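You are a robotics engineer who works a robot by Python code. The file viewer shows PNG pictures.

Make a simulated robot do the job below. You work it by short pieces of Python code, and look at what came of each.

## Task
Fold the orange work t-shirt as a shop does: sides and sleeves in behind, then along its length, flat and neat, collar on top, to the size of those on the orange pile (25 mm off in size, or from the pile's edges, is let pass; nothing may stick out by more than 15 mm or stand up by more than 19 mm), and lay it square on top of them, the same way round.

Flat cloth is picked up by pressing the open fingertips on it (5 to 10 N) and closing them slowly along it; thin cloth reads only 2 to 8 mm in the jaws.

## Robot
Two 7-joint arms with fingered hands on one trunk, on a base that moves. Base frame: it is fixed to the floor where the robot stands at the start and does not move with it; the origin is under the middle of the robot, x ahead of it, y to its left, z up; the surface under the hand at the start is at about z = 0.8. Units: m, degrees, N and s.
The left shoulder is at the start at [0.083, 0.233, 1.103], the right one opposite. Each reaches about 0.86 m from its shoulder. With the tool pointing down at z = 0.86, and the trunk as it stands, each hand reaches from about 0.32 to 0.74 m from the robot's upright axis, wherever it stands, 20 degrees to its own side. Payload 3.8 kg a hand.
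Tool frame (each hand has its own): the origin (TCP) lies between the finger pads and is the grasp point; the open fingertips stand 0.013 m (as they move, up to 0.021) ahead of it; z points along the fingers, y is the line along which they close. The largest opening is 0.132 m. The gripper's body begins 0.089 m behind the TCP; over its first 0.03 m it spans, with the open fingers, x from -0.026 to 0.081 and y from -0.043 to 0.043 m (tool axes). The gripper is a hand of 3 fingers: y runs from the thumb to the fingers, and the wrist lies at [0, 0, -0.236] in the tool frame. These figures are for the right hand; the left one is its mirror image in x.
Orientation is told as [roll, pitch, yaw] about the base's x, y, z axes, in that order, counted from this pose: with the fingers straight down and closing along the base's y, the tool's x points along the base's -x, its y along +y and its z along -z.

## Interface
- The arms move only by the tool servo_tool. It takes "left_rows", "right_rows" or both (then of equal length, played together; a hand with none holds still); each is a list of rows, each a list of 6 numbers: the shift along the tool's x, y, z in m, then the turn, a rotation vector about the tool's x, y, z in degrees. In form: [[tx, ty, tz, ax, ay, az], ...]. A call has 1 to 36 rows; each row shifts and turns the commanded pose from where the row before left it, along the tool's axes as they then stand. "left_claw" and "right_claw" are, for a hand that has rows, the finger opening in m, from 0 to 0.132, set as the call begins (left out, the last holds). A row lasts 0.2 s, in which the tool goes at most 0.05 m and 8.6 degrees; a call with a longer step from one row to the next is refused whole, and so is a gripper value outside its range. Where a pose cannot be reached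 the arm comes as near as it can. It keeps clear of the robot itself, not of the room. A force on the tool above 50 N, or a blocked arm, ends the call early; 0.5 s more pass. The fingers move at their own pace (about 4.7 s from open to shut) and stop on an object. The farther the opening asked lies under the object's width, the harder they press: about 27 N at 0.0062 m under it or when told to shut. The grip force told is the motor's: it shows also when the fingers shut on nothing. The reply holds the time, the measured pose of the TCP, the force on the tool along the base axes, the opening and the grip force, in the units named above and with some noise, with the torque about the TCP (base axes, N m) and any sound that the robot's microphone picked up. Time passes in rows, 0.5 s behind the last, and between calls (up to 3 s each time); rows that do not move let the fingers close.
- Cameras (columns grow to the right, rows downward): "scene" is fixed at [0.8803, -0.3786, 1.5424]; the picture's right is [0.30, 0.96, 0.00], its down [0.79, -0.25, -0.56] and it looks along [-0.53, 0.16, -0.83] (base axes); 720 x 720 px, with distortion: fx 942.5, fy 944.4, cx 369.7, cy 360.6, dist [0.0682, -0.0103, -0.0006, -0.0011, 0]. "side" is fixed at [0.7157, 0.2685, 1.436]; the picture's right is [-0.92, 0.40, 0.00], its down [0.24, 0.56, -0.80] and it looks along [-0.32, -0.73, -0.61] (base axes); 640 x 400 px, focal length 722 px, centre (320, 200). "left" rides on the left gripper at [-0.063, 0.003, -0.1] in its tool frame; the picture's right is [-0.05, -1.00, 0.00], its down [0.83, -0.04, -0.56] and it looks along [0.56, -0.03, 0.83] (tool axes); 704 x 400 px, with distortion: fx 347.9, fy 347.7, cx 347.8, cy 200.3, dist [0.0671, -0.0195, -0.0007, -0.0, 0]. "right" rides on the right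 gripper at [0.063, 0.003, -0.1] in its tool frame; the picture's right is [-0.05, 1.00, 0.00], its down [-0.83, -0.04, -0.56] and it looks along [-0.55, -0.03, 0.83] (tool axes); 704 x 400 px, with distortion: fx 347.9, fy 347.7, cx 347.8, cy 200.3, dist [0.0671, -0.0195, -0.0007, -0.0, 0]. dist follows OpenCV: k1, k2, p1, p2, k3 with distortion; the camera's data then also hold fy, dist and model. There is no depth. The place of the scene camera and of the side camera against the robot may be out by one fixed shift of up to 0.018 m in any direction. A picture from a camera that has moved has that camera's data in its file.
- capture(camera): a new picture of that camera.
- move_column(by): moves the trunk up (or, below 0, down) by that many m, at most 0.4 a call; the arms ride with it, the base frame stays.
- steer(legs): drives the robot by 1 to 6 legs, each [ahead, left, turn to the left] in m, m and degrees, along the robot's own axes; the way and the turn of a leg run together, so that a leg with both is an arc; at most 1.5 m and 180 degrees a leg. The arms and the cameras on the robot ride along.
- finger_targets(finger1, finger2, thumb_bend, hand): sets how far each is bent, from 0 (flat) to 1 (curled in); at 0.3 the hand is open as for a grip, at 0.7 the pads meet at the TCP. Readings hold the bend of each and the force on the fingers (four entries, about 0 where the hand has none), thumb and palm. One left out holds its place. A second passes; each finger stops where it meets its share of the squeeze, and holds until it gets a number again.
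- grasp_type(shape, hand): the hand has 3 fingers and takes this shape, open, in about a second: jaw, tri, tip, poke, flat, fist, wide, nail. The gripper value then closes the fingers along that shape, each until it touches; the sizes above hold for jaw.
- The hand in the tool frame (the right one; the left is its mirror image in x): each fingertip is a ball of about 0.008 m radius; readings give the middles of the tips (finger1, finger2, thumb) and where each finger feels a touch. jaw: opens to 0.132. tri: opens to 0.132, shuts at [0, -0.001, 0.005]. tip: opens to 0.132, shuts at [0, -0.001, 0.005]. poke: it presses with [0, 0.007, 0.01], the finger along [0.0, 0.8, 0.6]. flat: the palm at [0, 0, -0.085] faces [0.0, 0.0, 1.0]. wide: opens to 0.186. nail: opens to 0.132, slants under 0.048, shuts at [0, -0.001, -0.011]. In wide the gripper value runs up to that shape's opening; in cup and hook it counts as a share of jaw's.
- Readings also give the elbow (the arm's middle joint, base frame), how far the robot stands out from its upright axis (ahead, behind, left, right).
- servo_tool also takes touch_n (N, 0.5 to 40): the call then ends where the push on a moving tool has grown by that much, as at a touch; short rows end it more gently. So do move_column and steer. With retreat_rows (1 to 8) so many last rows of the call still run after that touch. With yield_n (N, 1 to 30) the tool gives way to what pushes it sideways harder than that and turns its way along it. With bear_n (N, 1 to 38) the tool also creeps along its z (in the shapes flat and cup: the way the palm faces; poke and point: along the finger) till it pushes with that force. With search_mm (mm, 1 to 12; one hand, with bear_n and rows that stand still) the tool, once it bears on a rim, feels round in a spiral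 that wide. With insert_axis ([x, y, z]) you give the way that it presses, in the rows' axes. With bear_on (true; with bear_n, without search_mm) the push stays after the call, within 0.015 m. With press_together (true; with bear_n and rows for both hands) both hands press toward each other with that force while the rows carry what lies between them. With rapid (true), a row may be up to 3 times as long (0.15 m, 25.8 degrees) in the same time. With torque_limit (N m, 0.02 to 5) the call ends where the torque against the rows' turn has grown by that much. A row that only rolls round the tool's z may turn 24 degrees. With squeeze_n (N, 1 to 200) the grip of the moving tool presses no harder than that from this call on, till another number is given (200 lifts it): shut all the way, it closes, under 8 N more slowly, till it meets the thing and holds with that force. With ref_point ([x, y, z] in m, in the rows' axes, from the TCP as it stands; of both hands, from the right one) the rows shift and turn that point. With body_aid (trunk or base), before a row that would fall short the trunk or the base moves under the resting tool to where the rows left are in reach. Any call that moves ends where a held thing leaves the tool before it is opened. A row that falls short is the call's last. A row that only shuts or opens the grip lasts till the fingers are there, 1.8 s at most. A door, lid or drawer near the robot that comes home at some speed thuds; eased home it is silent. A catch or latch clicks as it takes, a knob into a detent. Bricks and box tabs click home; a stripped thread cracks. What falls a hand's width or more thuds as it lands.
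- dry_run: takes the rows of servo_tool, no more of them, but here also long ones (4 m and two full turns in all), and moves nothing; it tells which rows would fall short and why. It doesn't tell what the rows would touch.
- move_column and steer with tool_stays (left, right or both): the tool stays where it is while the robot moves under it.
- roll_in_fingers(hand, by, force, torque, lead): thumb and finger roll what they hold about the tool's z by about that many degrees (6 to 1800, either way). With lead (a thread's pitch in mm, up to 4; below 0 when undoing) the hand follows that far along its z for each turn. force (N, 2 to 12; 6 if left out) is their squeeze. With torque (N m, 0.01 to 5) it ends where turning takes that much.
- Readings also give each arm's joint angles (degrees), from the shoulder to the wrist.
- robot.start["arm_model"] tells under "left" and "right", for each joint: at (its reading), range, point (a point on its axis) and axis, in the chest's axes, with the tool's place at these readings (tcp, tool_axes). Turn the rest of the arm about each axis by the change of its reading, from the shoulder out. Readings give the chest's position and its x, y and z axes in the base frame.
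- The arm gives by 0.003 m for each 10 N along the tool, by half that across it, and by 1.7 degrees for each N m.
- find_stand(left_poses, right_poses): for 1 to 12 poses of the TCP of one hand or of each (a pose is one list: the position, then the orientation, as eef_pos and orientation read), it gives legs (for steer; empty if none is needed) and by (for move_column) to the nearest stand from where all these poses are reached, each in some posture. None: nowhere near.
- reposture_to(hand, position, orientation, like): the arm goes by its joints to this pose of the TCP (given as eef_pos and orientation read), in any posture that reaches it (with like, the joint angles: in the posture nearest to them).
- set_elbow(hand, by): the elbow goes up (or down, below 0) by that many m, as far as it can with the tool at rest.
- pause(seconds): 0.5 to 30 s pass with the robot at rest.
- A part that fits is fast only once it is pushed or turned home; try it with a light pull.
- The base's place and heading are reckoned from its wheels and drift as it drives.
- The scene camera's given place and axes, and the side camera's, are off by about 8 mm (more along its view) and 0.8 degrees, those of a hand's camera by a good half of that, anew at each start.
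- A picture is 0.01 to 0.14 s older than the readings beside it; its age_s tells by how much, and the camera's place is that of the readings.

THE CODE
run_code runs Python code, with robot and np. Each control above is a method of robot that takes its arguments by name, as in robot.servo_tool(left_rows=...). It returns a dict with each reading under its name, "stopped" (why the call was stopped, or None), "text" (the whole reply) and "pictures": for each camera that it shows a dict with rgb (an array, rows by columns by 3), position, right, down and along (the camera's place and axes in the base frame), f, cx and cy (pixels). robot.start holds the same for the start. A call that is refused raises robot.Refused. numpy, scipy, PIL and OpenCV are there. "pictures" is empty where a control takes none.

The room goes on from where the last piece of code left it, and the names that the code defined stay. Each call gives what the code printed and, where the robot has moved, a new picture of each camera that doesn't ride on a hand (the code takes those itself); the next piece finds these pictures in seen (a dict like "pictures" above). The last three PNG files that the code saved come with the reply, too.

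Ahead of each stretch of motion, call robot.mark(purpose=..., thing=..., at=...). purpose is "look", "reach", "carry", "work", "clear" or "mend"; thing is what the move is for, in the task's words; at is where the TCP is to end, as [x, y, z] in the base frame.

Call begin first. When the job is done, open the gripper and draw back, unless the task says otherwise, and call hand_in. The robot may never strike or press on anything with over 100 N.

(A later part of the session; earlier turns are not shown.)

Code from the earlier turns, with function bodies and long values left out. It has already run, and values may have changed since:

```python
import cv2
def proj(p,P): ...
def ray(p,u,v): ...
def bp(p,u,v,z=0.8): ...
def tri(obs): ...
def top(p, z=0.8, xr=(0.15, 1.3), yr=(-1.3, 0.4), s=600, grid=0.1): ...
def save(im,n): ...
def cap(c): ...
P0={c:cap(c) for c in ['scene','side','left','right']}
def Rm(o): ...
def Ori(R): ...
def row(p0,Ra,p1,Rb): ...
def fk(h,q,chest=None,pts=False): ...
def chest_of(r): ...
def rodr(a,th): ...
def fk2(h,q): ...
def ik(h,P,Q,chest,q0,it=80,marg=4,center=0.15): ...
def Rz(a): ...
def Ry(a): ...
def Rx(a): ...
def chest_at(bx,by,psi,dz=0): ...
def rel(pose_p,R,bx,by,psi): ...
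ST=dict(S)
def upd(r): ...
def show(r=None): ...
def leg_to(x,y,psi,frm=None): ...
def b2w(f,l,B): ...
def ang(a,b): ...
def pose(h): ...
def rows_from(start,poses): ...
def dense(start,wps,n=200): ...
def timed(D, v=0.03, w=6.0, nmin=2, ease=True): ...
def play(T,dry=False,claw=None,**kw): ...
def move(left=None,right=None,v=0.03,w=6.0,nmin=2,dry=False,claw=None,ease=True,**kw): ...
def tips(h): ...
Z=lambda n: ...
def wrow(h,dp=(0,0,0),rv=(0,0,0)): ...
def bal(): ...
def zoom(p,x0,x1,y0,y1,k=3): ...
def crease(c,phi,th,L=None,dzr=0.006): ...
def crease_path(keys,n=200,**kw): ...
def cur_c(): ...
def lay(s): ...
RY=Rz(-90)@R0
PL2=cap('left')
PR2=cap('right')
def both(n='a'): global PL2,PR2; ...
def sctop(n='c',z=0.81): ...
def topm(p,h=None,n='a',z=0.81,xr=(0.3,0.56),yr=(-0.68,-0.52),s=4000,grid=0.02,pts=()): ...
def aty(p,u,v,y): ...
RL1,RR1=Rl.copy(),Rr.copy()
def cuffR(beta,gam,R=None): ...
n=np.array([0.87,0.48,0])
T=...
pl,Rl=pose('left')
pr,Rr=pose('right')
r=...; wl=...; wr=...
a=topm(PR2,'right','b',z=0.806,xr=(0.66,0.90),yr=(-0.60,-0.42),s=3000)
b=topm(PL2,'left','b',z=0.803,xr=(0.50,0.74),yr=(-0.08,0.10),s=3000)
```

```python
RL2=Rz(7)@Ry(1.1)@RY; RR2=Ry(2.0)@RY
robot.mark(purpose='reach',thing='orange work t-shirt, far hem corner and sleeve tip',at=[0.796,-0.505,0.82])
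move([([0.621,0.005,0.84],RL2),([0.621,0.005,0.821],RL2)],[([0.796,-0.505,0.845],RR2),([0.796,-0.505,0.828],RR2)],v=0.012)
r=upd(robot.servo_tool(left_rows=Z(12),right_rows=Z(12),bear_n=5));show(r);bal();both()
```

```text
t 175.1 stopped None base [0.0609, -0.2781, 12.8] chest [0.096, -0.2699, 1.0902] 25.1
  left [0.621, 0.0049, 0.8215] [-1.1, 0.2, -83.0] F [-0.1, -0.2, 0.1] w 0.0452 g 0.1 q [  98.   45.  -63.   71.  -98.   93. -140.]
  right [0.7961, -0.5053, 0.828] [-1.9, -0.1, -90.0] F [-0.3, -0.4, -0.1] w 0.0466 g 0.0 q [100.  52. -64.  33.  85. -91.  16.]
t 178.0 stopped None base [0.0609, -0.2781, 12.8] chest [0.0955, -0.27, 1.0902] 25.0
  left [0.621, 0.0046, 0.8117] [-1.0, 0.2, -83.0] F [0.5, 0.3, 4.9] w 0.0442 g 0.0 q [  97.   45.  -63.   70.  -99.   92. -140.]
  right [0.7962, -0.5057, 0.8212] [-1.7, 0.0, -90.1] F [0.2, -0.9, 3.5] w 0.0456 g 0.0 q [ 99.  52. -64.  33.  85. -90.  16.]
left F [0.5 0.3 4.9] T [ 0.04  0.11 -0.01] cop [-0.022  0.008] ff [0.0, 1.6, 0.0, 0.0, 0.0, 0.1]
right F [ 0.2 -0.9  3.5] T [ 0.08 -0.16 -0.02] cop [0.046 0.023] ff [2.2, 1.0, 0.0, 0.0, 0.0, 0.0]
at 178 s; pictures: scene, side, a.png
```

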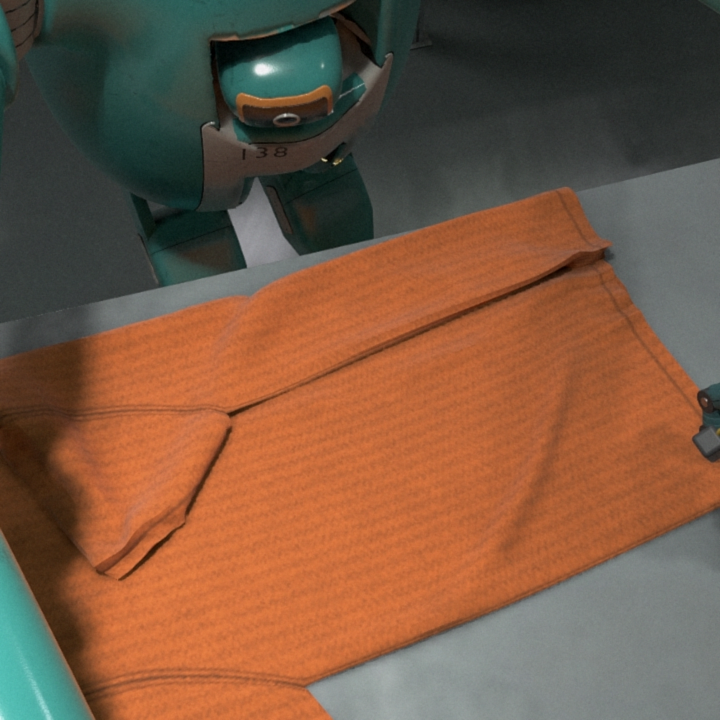

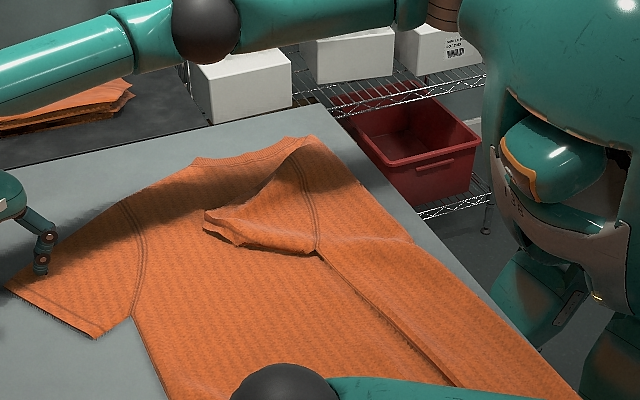

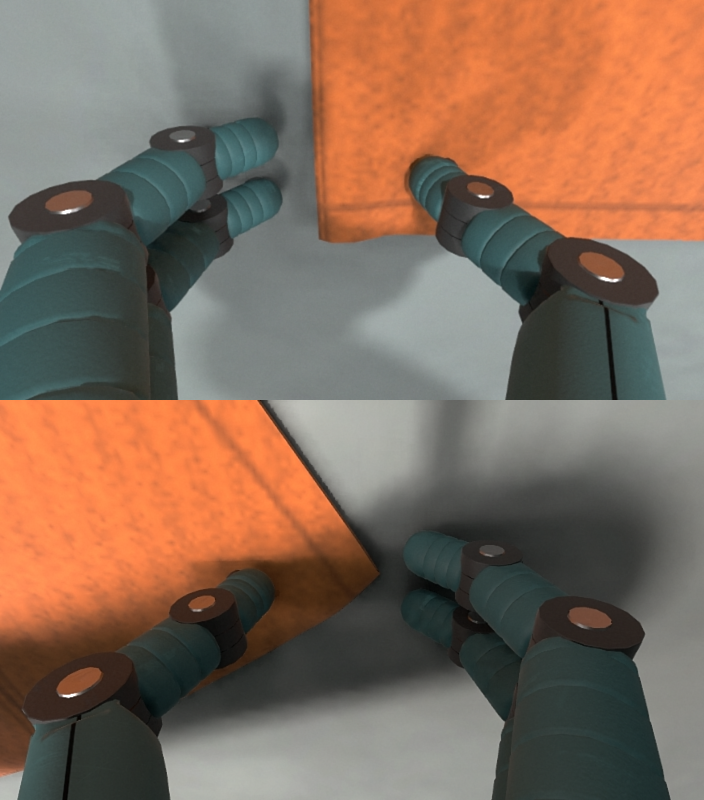

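```python
robot.mark(purpose='work',thing='orange work t-shirt, pinch the far hem corner and sleeve tip',at=[0.796,-0.505,0.82])
r=upd(robot.servo_tool(left_rows=Z(4),right_rows=[wrow('right',rv=(0,-1.6,0))]+Z(3),bear_n=5));bal()
r=upd(robot.servo_tool(left_rows=Z(11),right_rows=Z(11),bear_n=5,left_claw=0,right_claw=0));show(r);bal()
print(ST['left_fingertips'],ST['right_fingertips'])
both();save(np.hstack([zoom(PL2,240,480,80,280),zoom(PR2,240,480,80,280)]),'b')
```

```text
left F [0.  0.1 2.6] T [ 0.04 -0.01  0.  ] cop [0.004 0.015] ff [1.5, 0.0, 0.0, 0.1, 0.0, 0.0]
right F [ 0.2 -0.6  6.1] T [0.03 0.09 0.03] cop [-0.015  0.005] ff [0.1, 2.2, 0.1, 0.0, 0.1, 0.0]
t 183.8 stopped None base [0.0609, -0.2781, 12.8] chest [0.0956, -0.2703, 1.0903] 25.0
  left [0.6204, 0.0046, 0.8123] [-1.0, 0.1, -83.0] F [-0.7, -0.9, 4.5] w 0.0 g 27.1 q [  97.   45.  -63.   71.  -99.   92. -140.]
  right [0.7951, -0.5055, 0.8209] [-0.5, 0.0, -90.1] F [-0.1, -0.5, 4.9] w 0.0 g 26.8 q [ 98.  54. -63.  38.  84. -89.  18.]
left F [-0.7 -0.9  4.5] T [-0.02  0.07  0.01] cop [-0.016 -0.004] ff [0.0, 0.0, 0.1, 0.0, 0.1, 0.0]
right F [-0.1 -0.5  4.9] T [0.06 0.05 0.01] cop [-0.01   0.012] ff [0.0, 0.0, 0.0, 0.1, 0.0, 0.1]
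[[-0.0127, 0.002, 0.0049], [0.0124, 0.0019, 0.0034], [0.0003, -0.0096, 0.0039]] [[0.0121, 0.0026, 0.0055], [-0.0122, 0.0031, 0.0046], [-0.0003, -0.0085, 0.0042]]
at 185 s; pictures: scene, side, a.png, b.png
```

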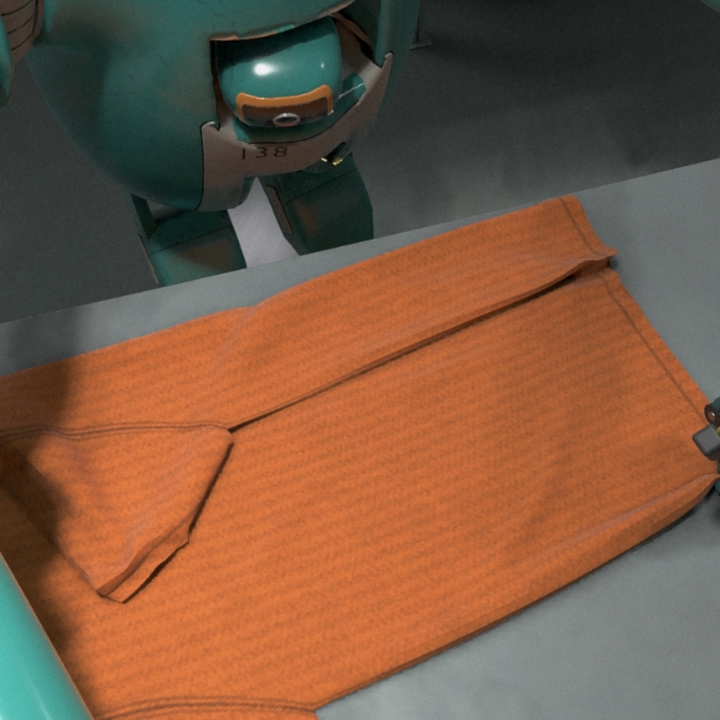

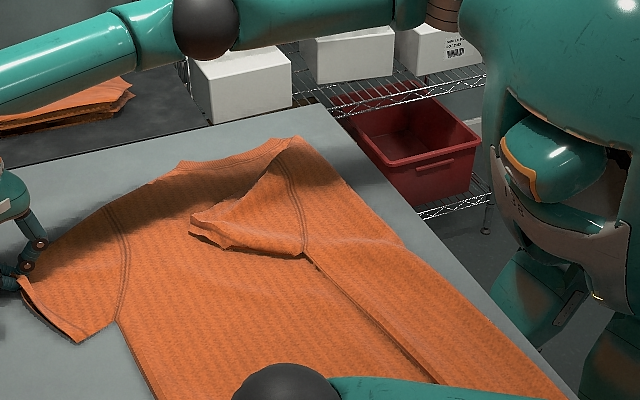

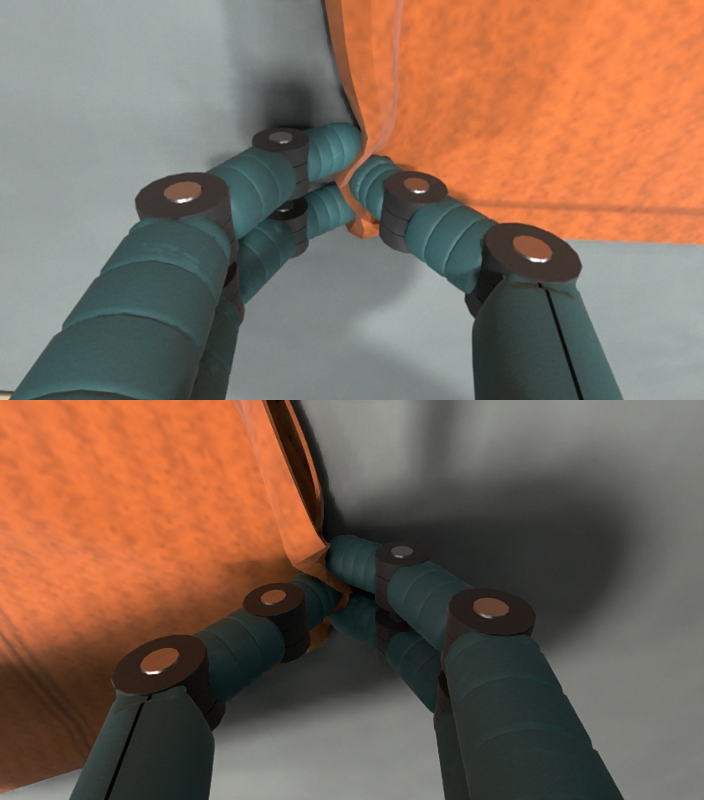

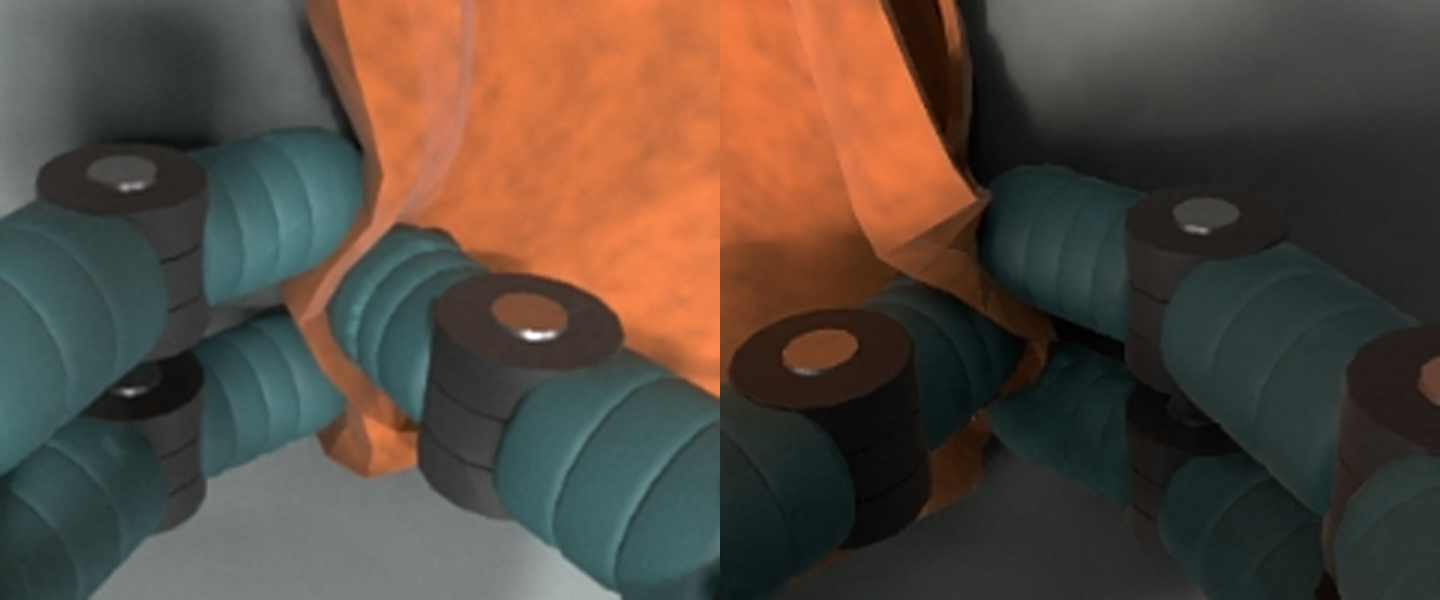

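```python
sctop('a')
save(top(cap('side'),z=0.81,xr=(0.22,0.86),yr=(-0.75,-0.05),s=1400,grid=0.05),'b')
```

```text
at 187 s; pictures: a.png, b.png
```

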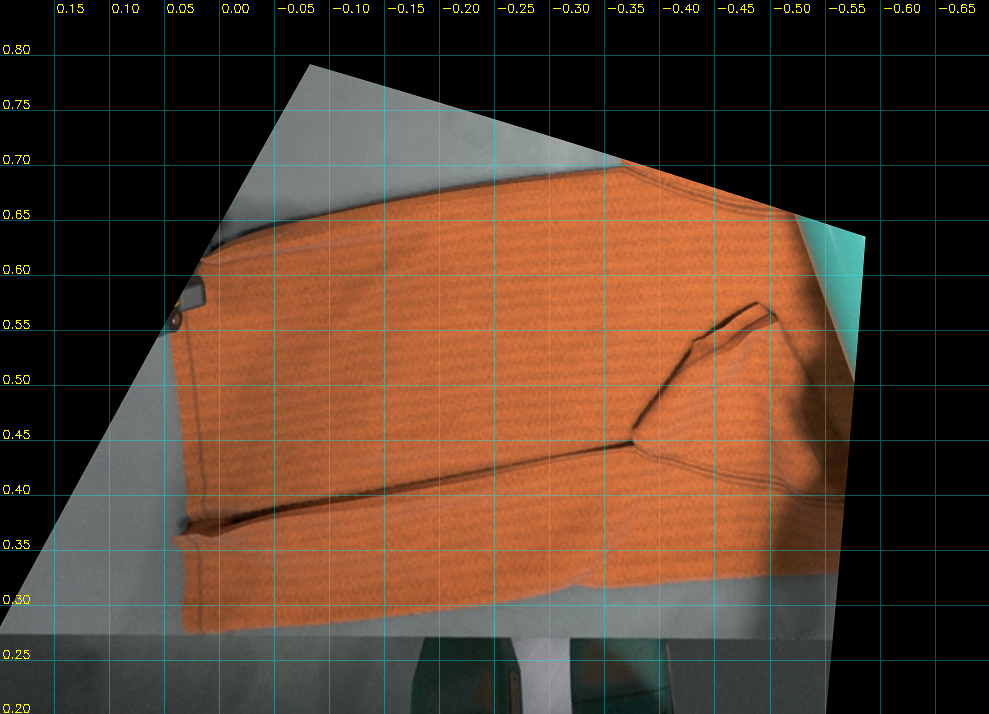

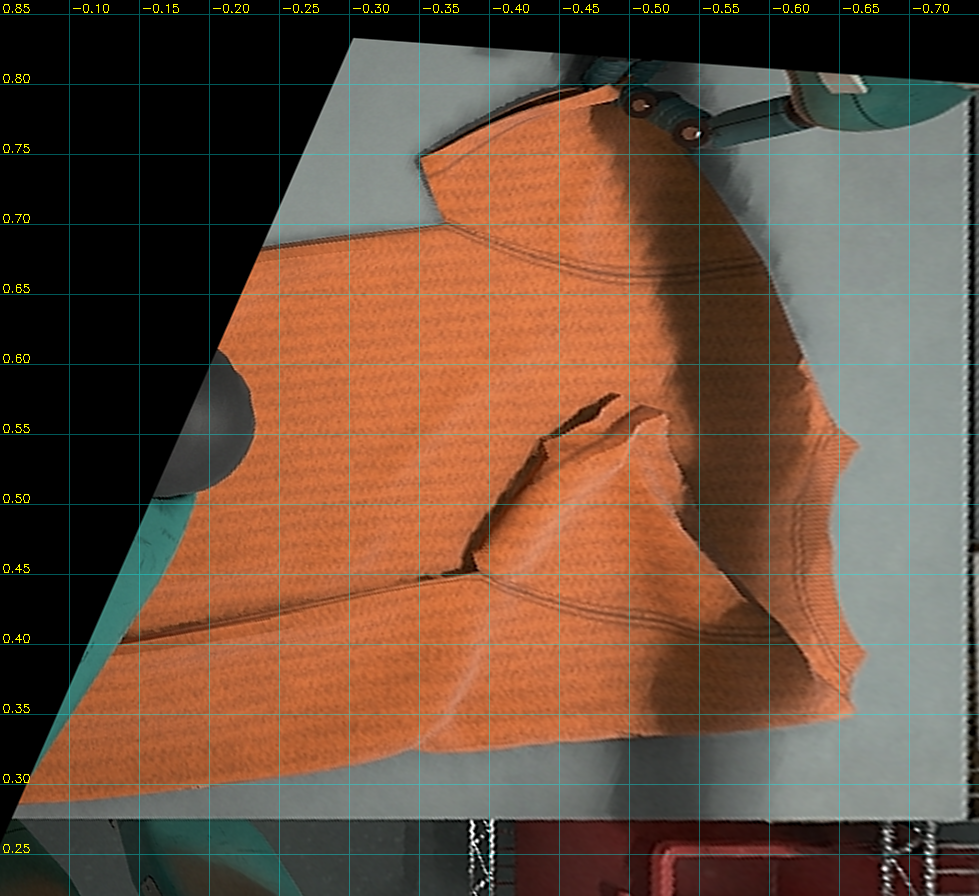

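```python
pl,RL2=pose('left');pr,RR2=pose('right')
wl=[([0.613,0.003,0.835],Ry(5)@RL2),([0.592,-0.012,0.86],Ry(3)@RL2),([0.557,-0.026,0.868],Ry(-5)@RL2)]
wr=[([0.768,-0.51,0.865],Ry(0)@RR2),([0.695,-0.535,0.925],Ry(3)@RR2),([0.605,-0.56,0.942],Rz(3)@Ry(-3)@RR2)]
r=move(wl,wr,v=0.02,dry=True)
if 'every row' in r['text']:
    robot.mark(purpose='work',thing='orange work t-shirt, fold the second side and sleeve in',at=[0.425,-0.541,0.838])
    r=move(wl,wr,v=0.02)
    if r['stopped'] is None:
        r=upd(robot.move_column(by=0.09,tool_stays='both'));show(r)
both();sctop()
```

```text
15 rows: every row is in reach []
t 190.7 stopped None base [0.0609, -0.2781, 12.8] chest [0.0959, -0.27, 1.0912] 25.0
  left [0.5576, -0.0247, 0.8639] [3.7, -0.9, -82.8] F [0.6, -0.2, -0.1] w 0.0 g 27.2 q [  96.   55.  -59.   97.  -97.   94. -123.]
  right [0.6051, -0.5594, 0.9395] [2.6, 0.1, -87.0] F [-0.2, -0.1, -0.2] w 0.0 g 26.6 q [ 86.  98. -51. 107. 100. -91.  43.]
t 193.1 stopped None base [0.0609, -0.2781, 12.8] chest [0.0448, -0.2817, 1.1822] 7.5
  left [0.5577, -0.0255, 0.8621] [4.0, -0.6, -83.0] F [0.4, -0.6, -0.2] w 0.0 g 26.8 q [  78.   41.  -70.   79. -102.   81. -133.]
  right [0.6059, -0.56, 0.9369] [2.4, -0.2, -87.0] F [-0.2, -0.1, -0.1] w 0.0 g 26.3 q [ 72.  81. -67.  95.  92. -80.  40.]
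at 194 s; pictures: scene, side, a.png, c.png
```

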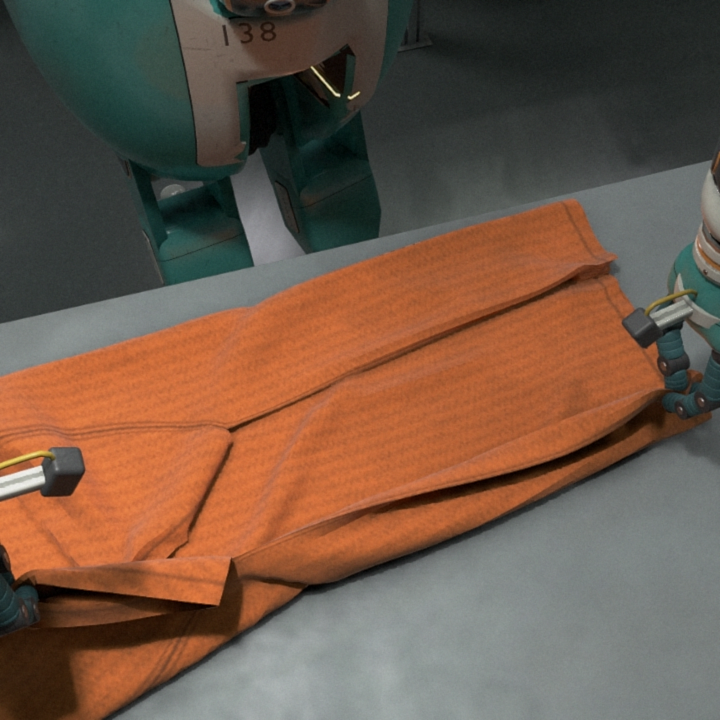

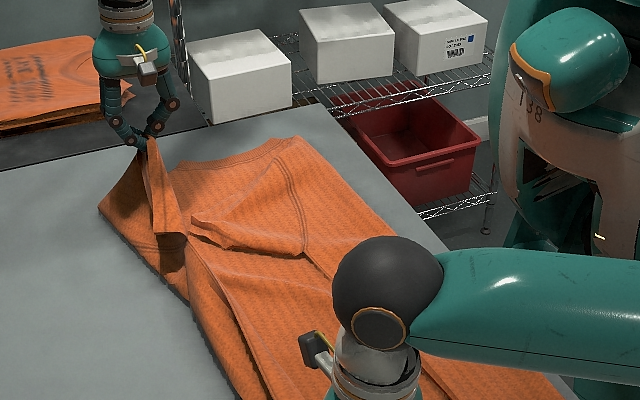

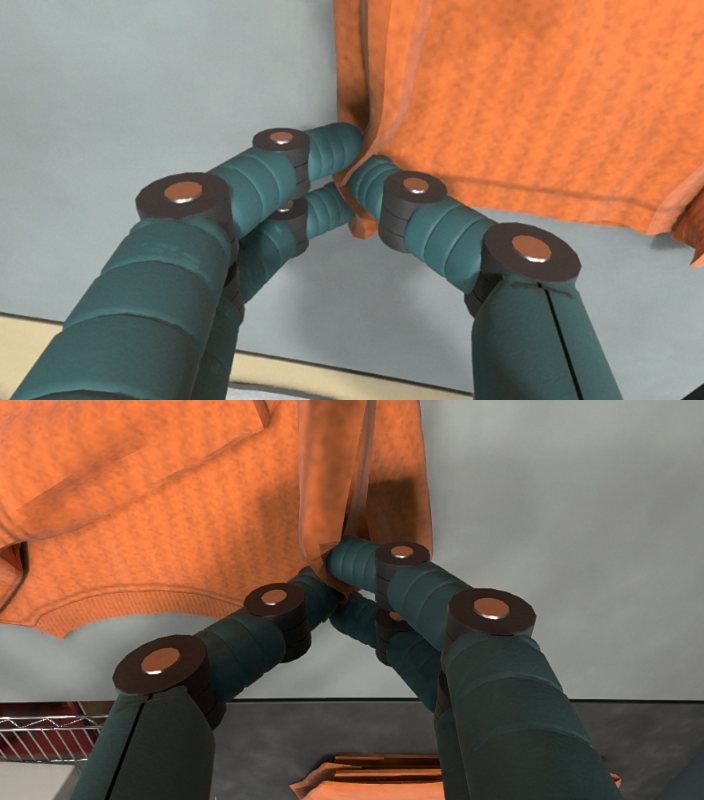

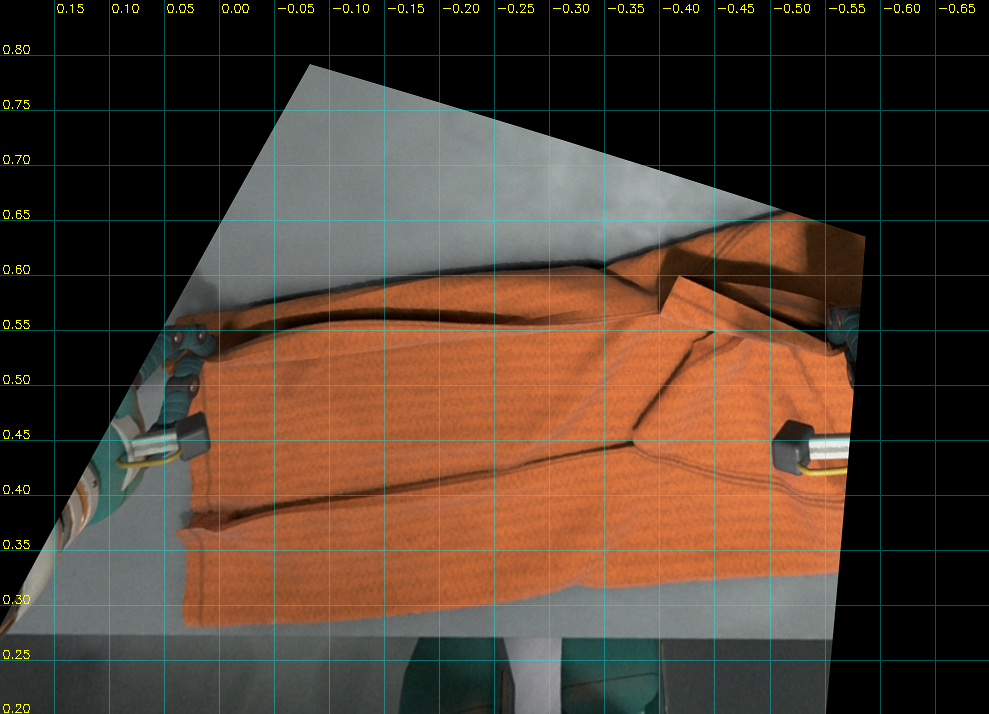

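```python
wl=[([0.527,-0.02,0.852],Ry(-15)@RL2),([0.507,-0.009,0.832],Ry(-25)@RL2)]
wr=[([0.52,-0.558,0.90],Rz(6)@Ry(-8)@RR2),([0.445,-0.543,0.85],Rz(9)@Ry(-14)@RR2)]
r=move(wl,wr,v=0.018,dry=True)
if 'every row' in r['text']:
    move(wl,wr,v=0.018);both();sctop()
    save(top(cap('side'),z=0.81,xr=(0.22,0.76),yr=(-0.75,-0.05),s=1400,grid=0.05),'b')
```

```text
13 rows: every row is in reach []
t 196.7 stopped None base [0.0609, -0.2781, 12.8] chest [0.0446, -0.2818, 1.1822] 7.5
  left [0.5069, -0.0094, 0.8333] [23.8, -2.8, -83.7] F [0.3, -0.7, -0.1] w 0.0 g 26.7 q [  65.   56.  -72.  110. -128.   67. -112.]
  right [0.445, -0.5418, 0.8518] [13.2, 0.1, -81.3] F [-0.1, 0.1, 0.5] w 0.0 g 27.1 q [ 51.  96. -71. 138.  60. -59.  70.]
at 197 s; pictures: scene, side, a.png, c.png, b.png
```

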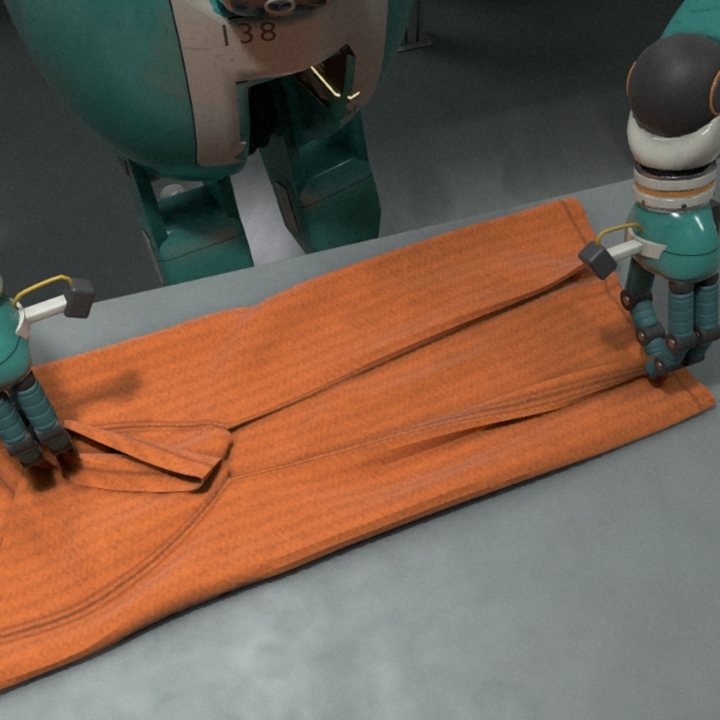

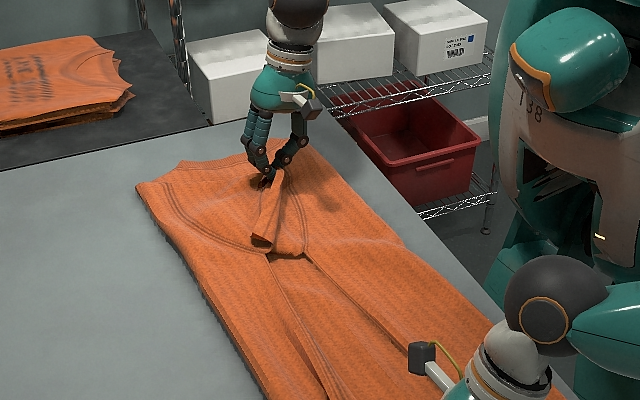

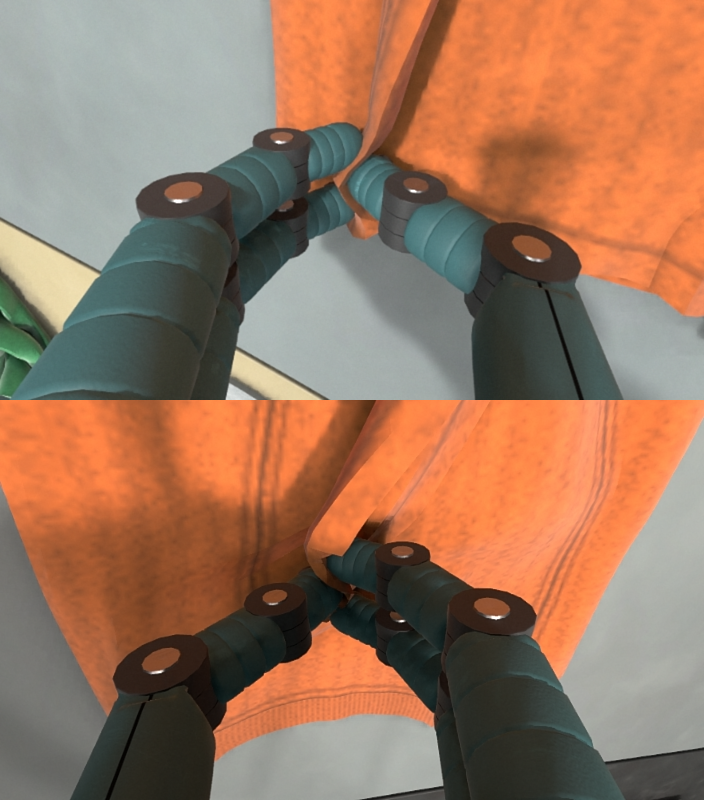

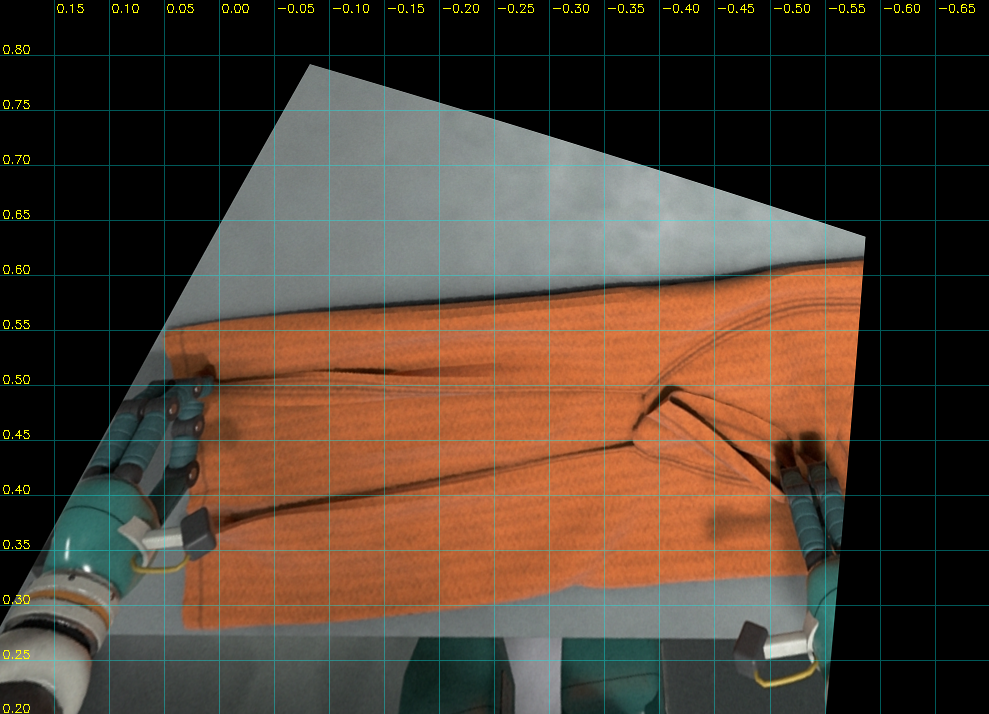

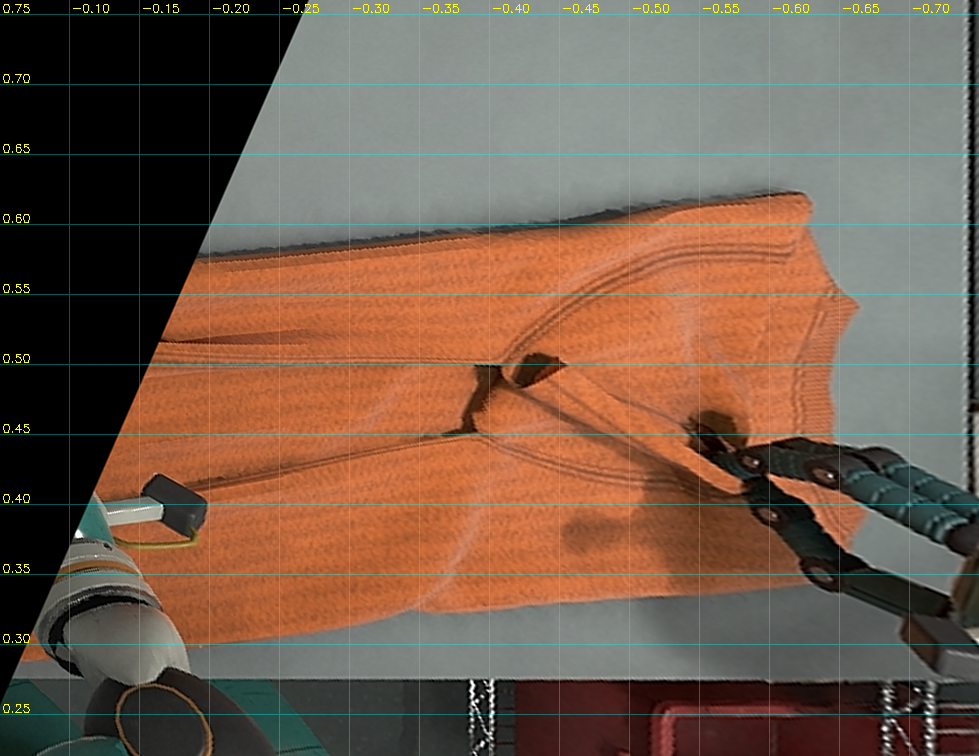

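```python
RRf=Rz(9)@Ry(-12)@RR2;RLf=Ry(-32)@RL2
r=move([([0.502,-0.008,0.827],RLf)],[([0.428,-0.537,0.842],RRf)],v=0.01,dry=True)
if 'every row' in r['text']:
    move([([0.502,-0.008,0.827],RLf)],[([0.428,-0.537,0.842],RRf)],v=0.01)
    robot.mark(purpose='clear',thing='orange work t-shirt',at=[0.40,-0.52,0.90])
    pl,Rl=pose('left');pr,Rr=pose('right')
    T={'left':[(pl+[-0.002*k,0,0.0012*k],Rl) for k in range(1,7)],'right':[(pr+[-0.002*k,0,0.001*k],Ry(1.0*k)@Rr) for k in range(1,7)]}
    play(T,claw={'left':0.035,'right':0.035})
    both();sctop()
```

```text
5 rows: every row is in reach []
t 198.5 stopped None base [0.0609, -0.2781, 12.8] chest [0.0446, -0.2819, 1.1822] 7.5
  left [0.5015, -0.0076, 0.8273] [30.9, -3.9, -83.7] F [0.0, -0.9, 0.2] w 0.0 g 27.3 q [  61.   58.  -71.  114. -140.   64. -106.]
  right [0.4289, -0.5378, 0.8418] [12.2, 0.0, -81.0] F [-0.1, -0.2, 0.5] w 0.0 g 27.2 q [ 50.  95. -71. 139.  57. -60.  72.]
t 200.3 stopped None base [0.0609, -0.2781, 12.8] chest [0.0446, -0.2818, 1.1822] 7.5
  left [0.4901, -0.0079, 0.8349] [30.9, -3.9, -83.7] F [0.2, -0.5, -0.1] w 0.0354 g 0.2 q [  60.   59.  -71.  118. -140.   65. -105.]
  right [0.4166, -0.5377, 0.8481] [6.0, 1.0, -80.9] F [-0.3, -0.2, 0.3] w 0.035 g 0.1 q [ 52.  95. -71. 138.  68. -62.  66.]
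at 202 s; pictures: scene, side, a.png, c.png
```

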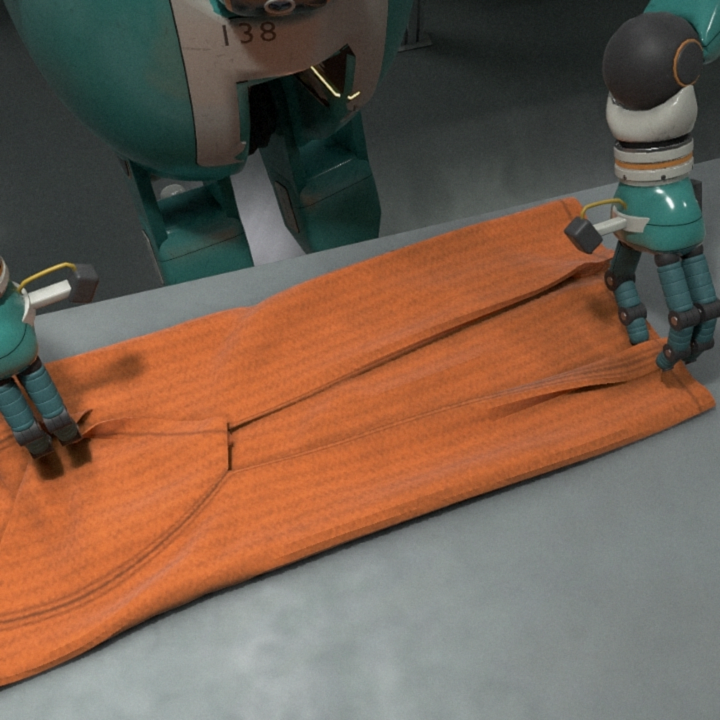

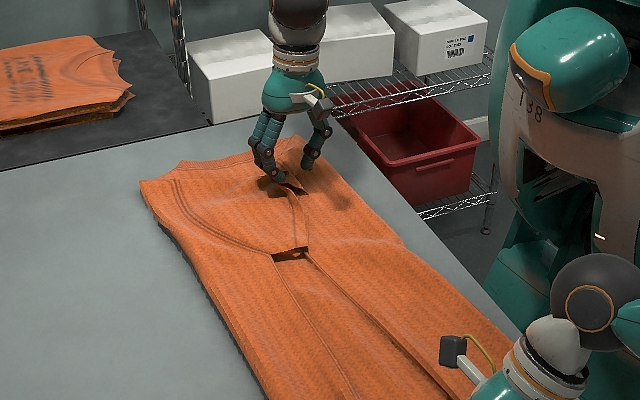

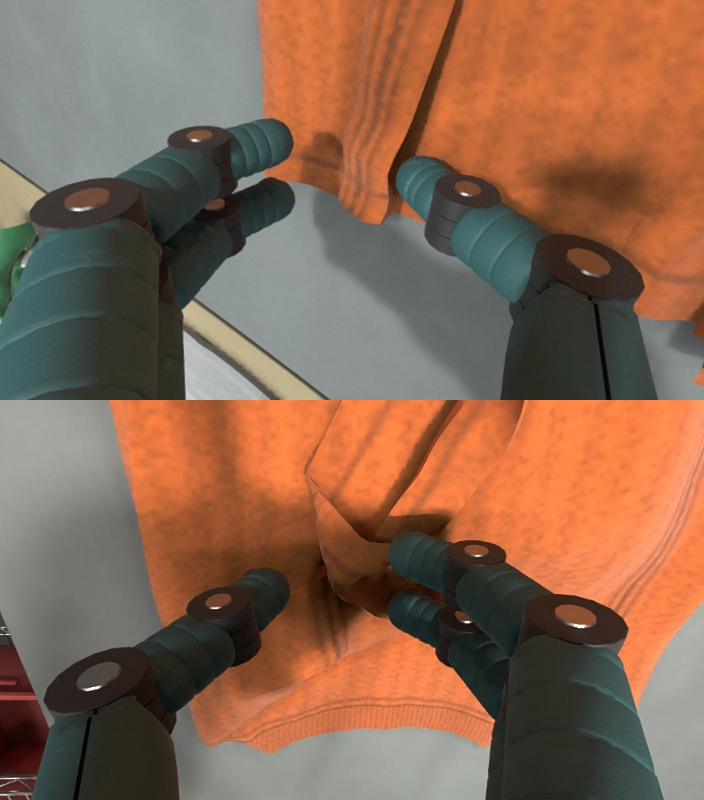

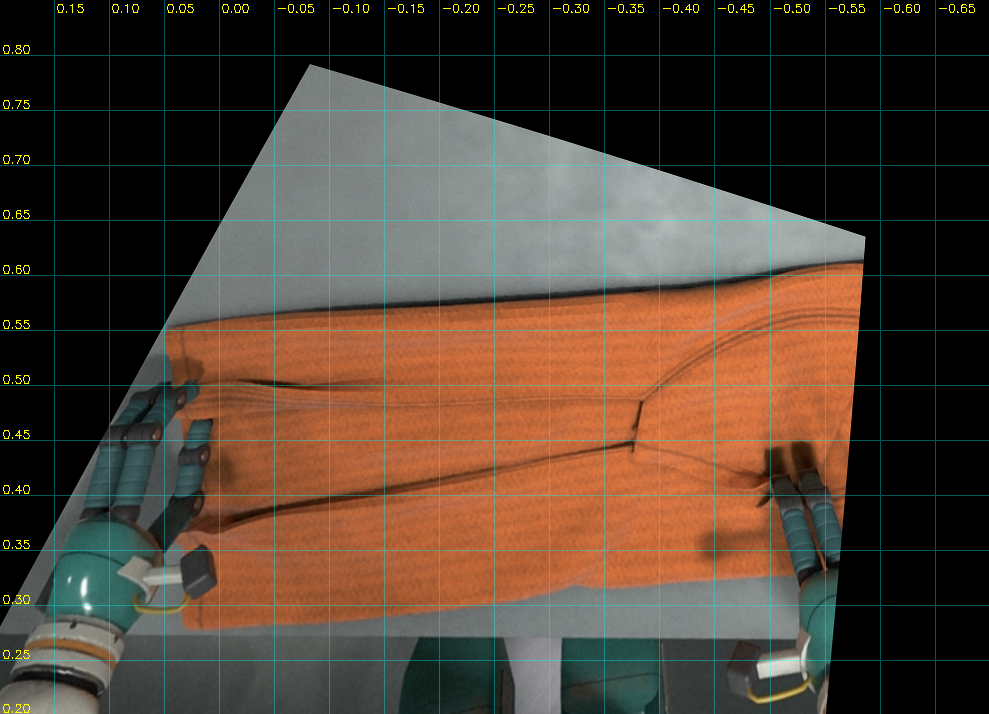

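```python
both(); sctop()
S=cap('scene'); save(S['rgb'],'b.png')
print({k:v for k,v in ST.items() if k not in('pictures','text')})
```

```text
{'stopped': None, 'time': 200.3, 'left_eef_pos': [0.4901, -0.0079, 0.8349], 'left_orientation': [30.9, -3.9, -83.7], 'left_contact_force': [0.2, -0.5, -0.1], 'left_ft_torque': [0.06, 0.03, 0.04], 'left_width': 0.0354, 'left_gripper_force': 0.2, 'left_shape': 'jaw', 'left_bend': [0.59, 0.59, 0.59], 'left_finger forces': [0.0, 0.0, 0.0, 0.1, 0.0, 0.0], 'left_fingertips': [[-0.0116, 0.0249, 0.0052], [0.0124, 0.0268, 0.0051], [-0.0007, -0.0269, 0.0036]], 'left_joint angles': [60.4, 59.4, -71.1, 117.6, -140.5, 65.0, -104.9], 'left_elbow': [0.1932, 0.2259, 1.1021], 'right_eef_pos': [0.4166, -0.5377, 0.8481], 'right_orientation': [6.0, 1.0, -80.9], 'right_contact_force': [-0.3, -0.2, 0.3], 'right_ft_torque': [0.04, -0.03, 0.01], 'right_width': 0.035, 'right_gripper_force': 0.1, 'right_shape': 'jaw', 'right_bend': [0.6, 0.6, 0.6], 'right_finger forces': [0.0, 0.0, 0.1, 0.1, 0.0, 0.1], 'right_fingertips': [[0.0119, 0.0255, 0.0052], [-0.0113, 0.0249, 0.0056], [0.0, -0.0271, 0.0042]], 'right_joint angles': [52.0, 94.9, -70.8, 137.6, 68.1, -61.6, 66.4], 'right_elbow': [0.287, -0.7918, 1.2161], 'trunk travel left (down, up)': [-0.48, 0.002], 'robot x, y, heading': [0.0609, -0.2781, 12.8], 'stands out': [0.52, 0.28, 0.53, 0.62], 'chest position': [0.0446, -0.2818, 1.1822], 'chest axes': [[0.9666, 0.2207, -0.1301], [-0.2226, 0.9749, 0.0], [0.1269, 0.029, 0.9915]], 'arm_model': {'left': {'at': [128.69, 44.12, -74.54, 99.3, -71.28, 93.73, -5.39], 'range': [[-66.0, 170.0], [-23.0, 147.0], [-147.0, 147.0], [2.0, 144.0], [-164.0, 164.0], [-115.0, 115.0], [-172.0, 172.0]], 'point': [[0.02, 0.1739, 0.0], [0.0359, 0.2331, 0.0317], [0.1032, 0.259, 0.0961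], [0.2654, 0.291, 0.2526], [0.2922, 0.1996, 0.282], [0.3042, -0.0015, 0.3013], [0.3276, -0.0013, 0.2515]], 'axis': [[0.0, -0.9553, -0.2955], [-0.6251, -0.2307, 0.7457], [-0.6959, -0.2679, -0.6663], [0.6967, -0.0271, -0.7168], [-0.0593, 0.9937, -0.0951], [0.9007, 0.0943, 0.4242], [-0.4257, -0.0043, 0.9048]], 'slides': [False, False, False, False, False, False, False], 'tcp': [0.4048, -0.0005, 0.0874], 'tool_axes': [[-0.9049, -0.0004, -0.4257], [-0.0022, 1.0, 0.0037], [0.4257, 0.0043, -0.9048]]}, 'right': {'at': [-53.98, 108.43, 106.37, 104.3, 113.22, -110.09, -59.04], 'range': [[-66.0, 170.0], [-23.0, 147.0], [-147.0, 147.0], [2.0, 144.0], [-164.0, 164.0], [-115.0, 115.0], [-172.0, 172.0]], 'point': [[0.02, -0.1739, 0.0], [0.0035, -0.2404, 0.008], [0.0052, -0.3324, 0.0378], [0.0272, -0.5396, 0.1294], [0.088, -0.5192, 0.2057], [0.2068, -0.4219, 0.3375], [0.2299, -0.4218, 0.2876]], 'axis': [[0.0, -0.9553, 0.2955], [-0.5881, 0.239, 0.7727], [0.0175, -0.9514, 0.3076], [-0.7921, 0.1745, 0.5848], [0.5868, 0.4811, 0.6513], [0.4664, -0.8584, 0.2138], [0.42, 0.0021, -0.9075]], 'slides': [False, False, False, False, False, False, False], 'tcp': [0.3061, -0.4214, 0.123], 'tool_axes': [[-0.9075, 0.0017, -0.42], [0.0006, 1.0, 0.0026], [0.42, 0.0021, -0.9075]]}}, "left joints allow a turn about the tool's z of": [130.0, -330.0], "right joints allow a turn about the tool's z of": [100.0, -240.0], 'left_mean force': [-0.65, -0.87, 4.4], 'right_mean force': [-0.19, -0.47, 4.71], 'right_touch': [None, [-0.0144, 0.0297, 0.0145], None], 'stopped in row 5 (right hand)': 'the held thing left the tool; the commanded pose is now the measured one', 'stopped in row 6 (left hand)': "the force on the tool changed by as much as was asked; the commanded pose now lies on the row's line, as far along as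 the tool got", 'left_touch': [[-0.0104, 0.0302, 0.0129], None, None]}
at 202 s; pictures: a.png, c.png, b.png.png
```

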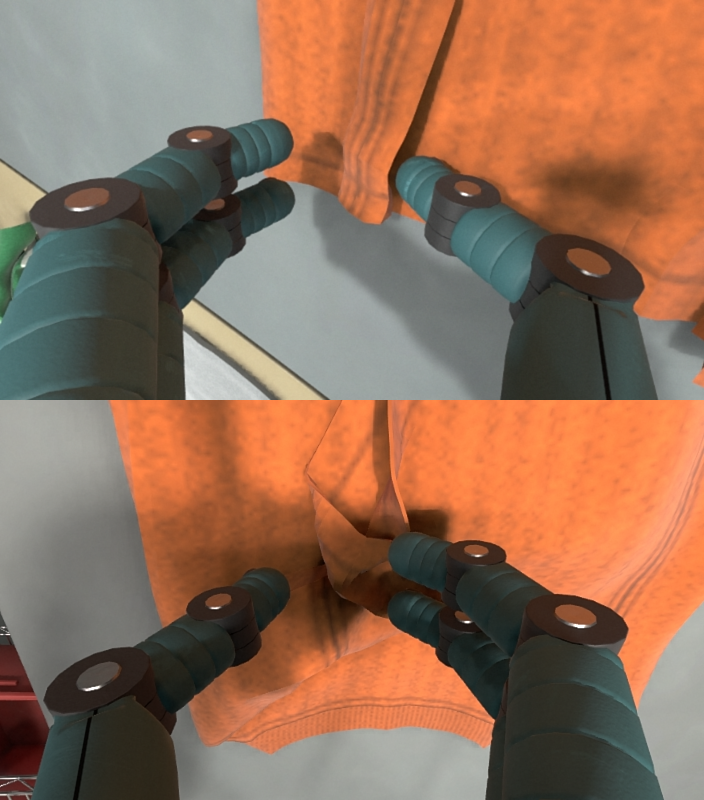

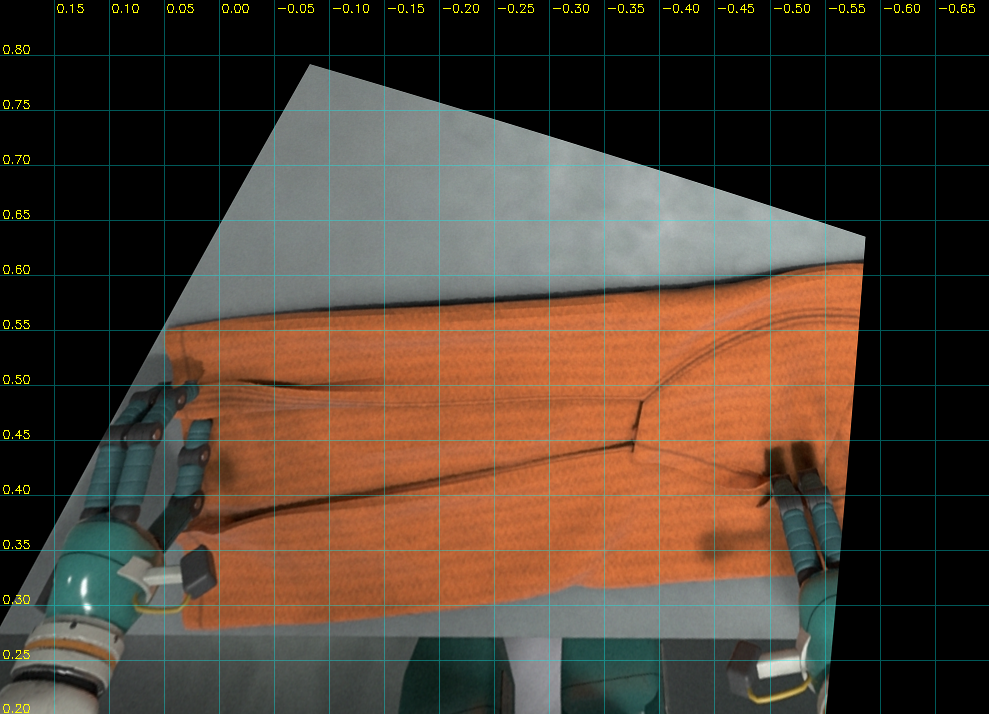

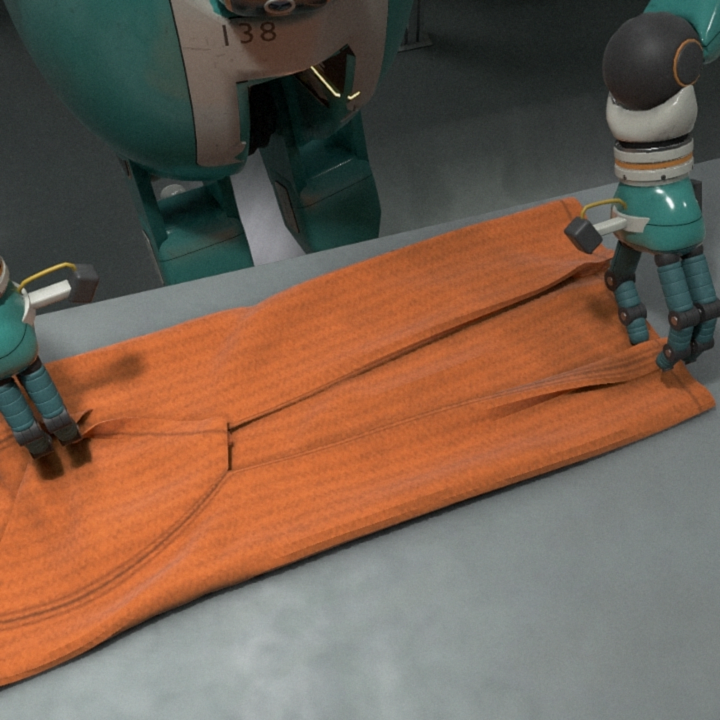

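```python
SD=cap('side'); save(cv2.resize(SD['rgb'],None,fx=2,fy=2,interpolation=cv2.INTER_CUBIC),'b')
save(cv2.resize(PR2['rgb'],None,fx=2,fy=2,interpolation=cv2.INTER_CUBIC),'a')
topm(PR2,'right','c',z=0.812,xr=(0.28,0.68),yr=(-0.72,-0.38),s=2500,grid=0.02);
```

```text
at 202 s; pictures: b.png, a.png, c.png
```

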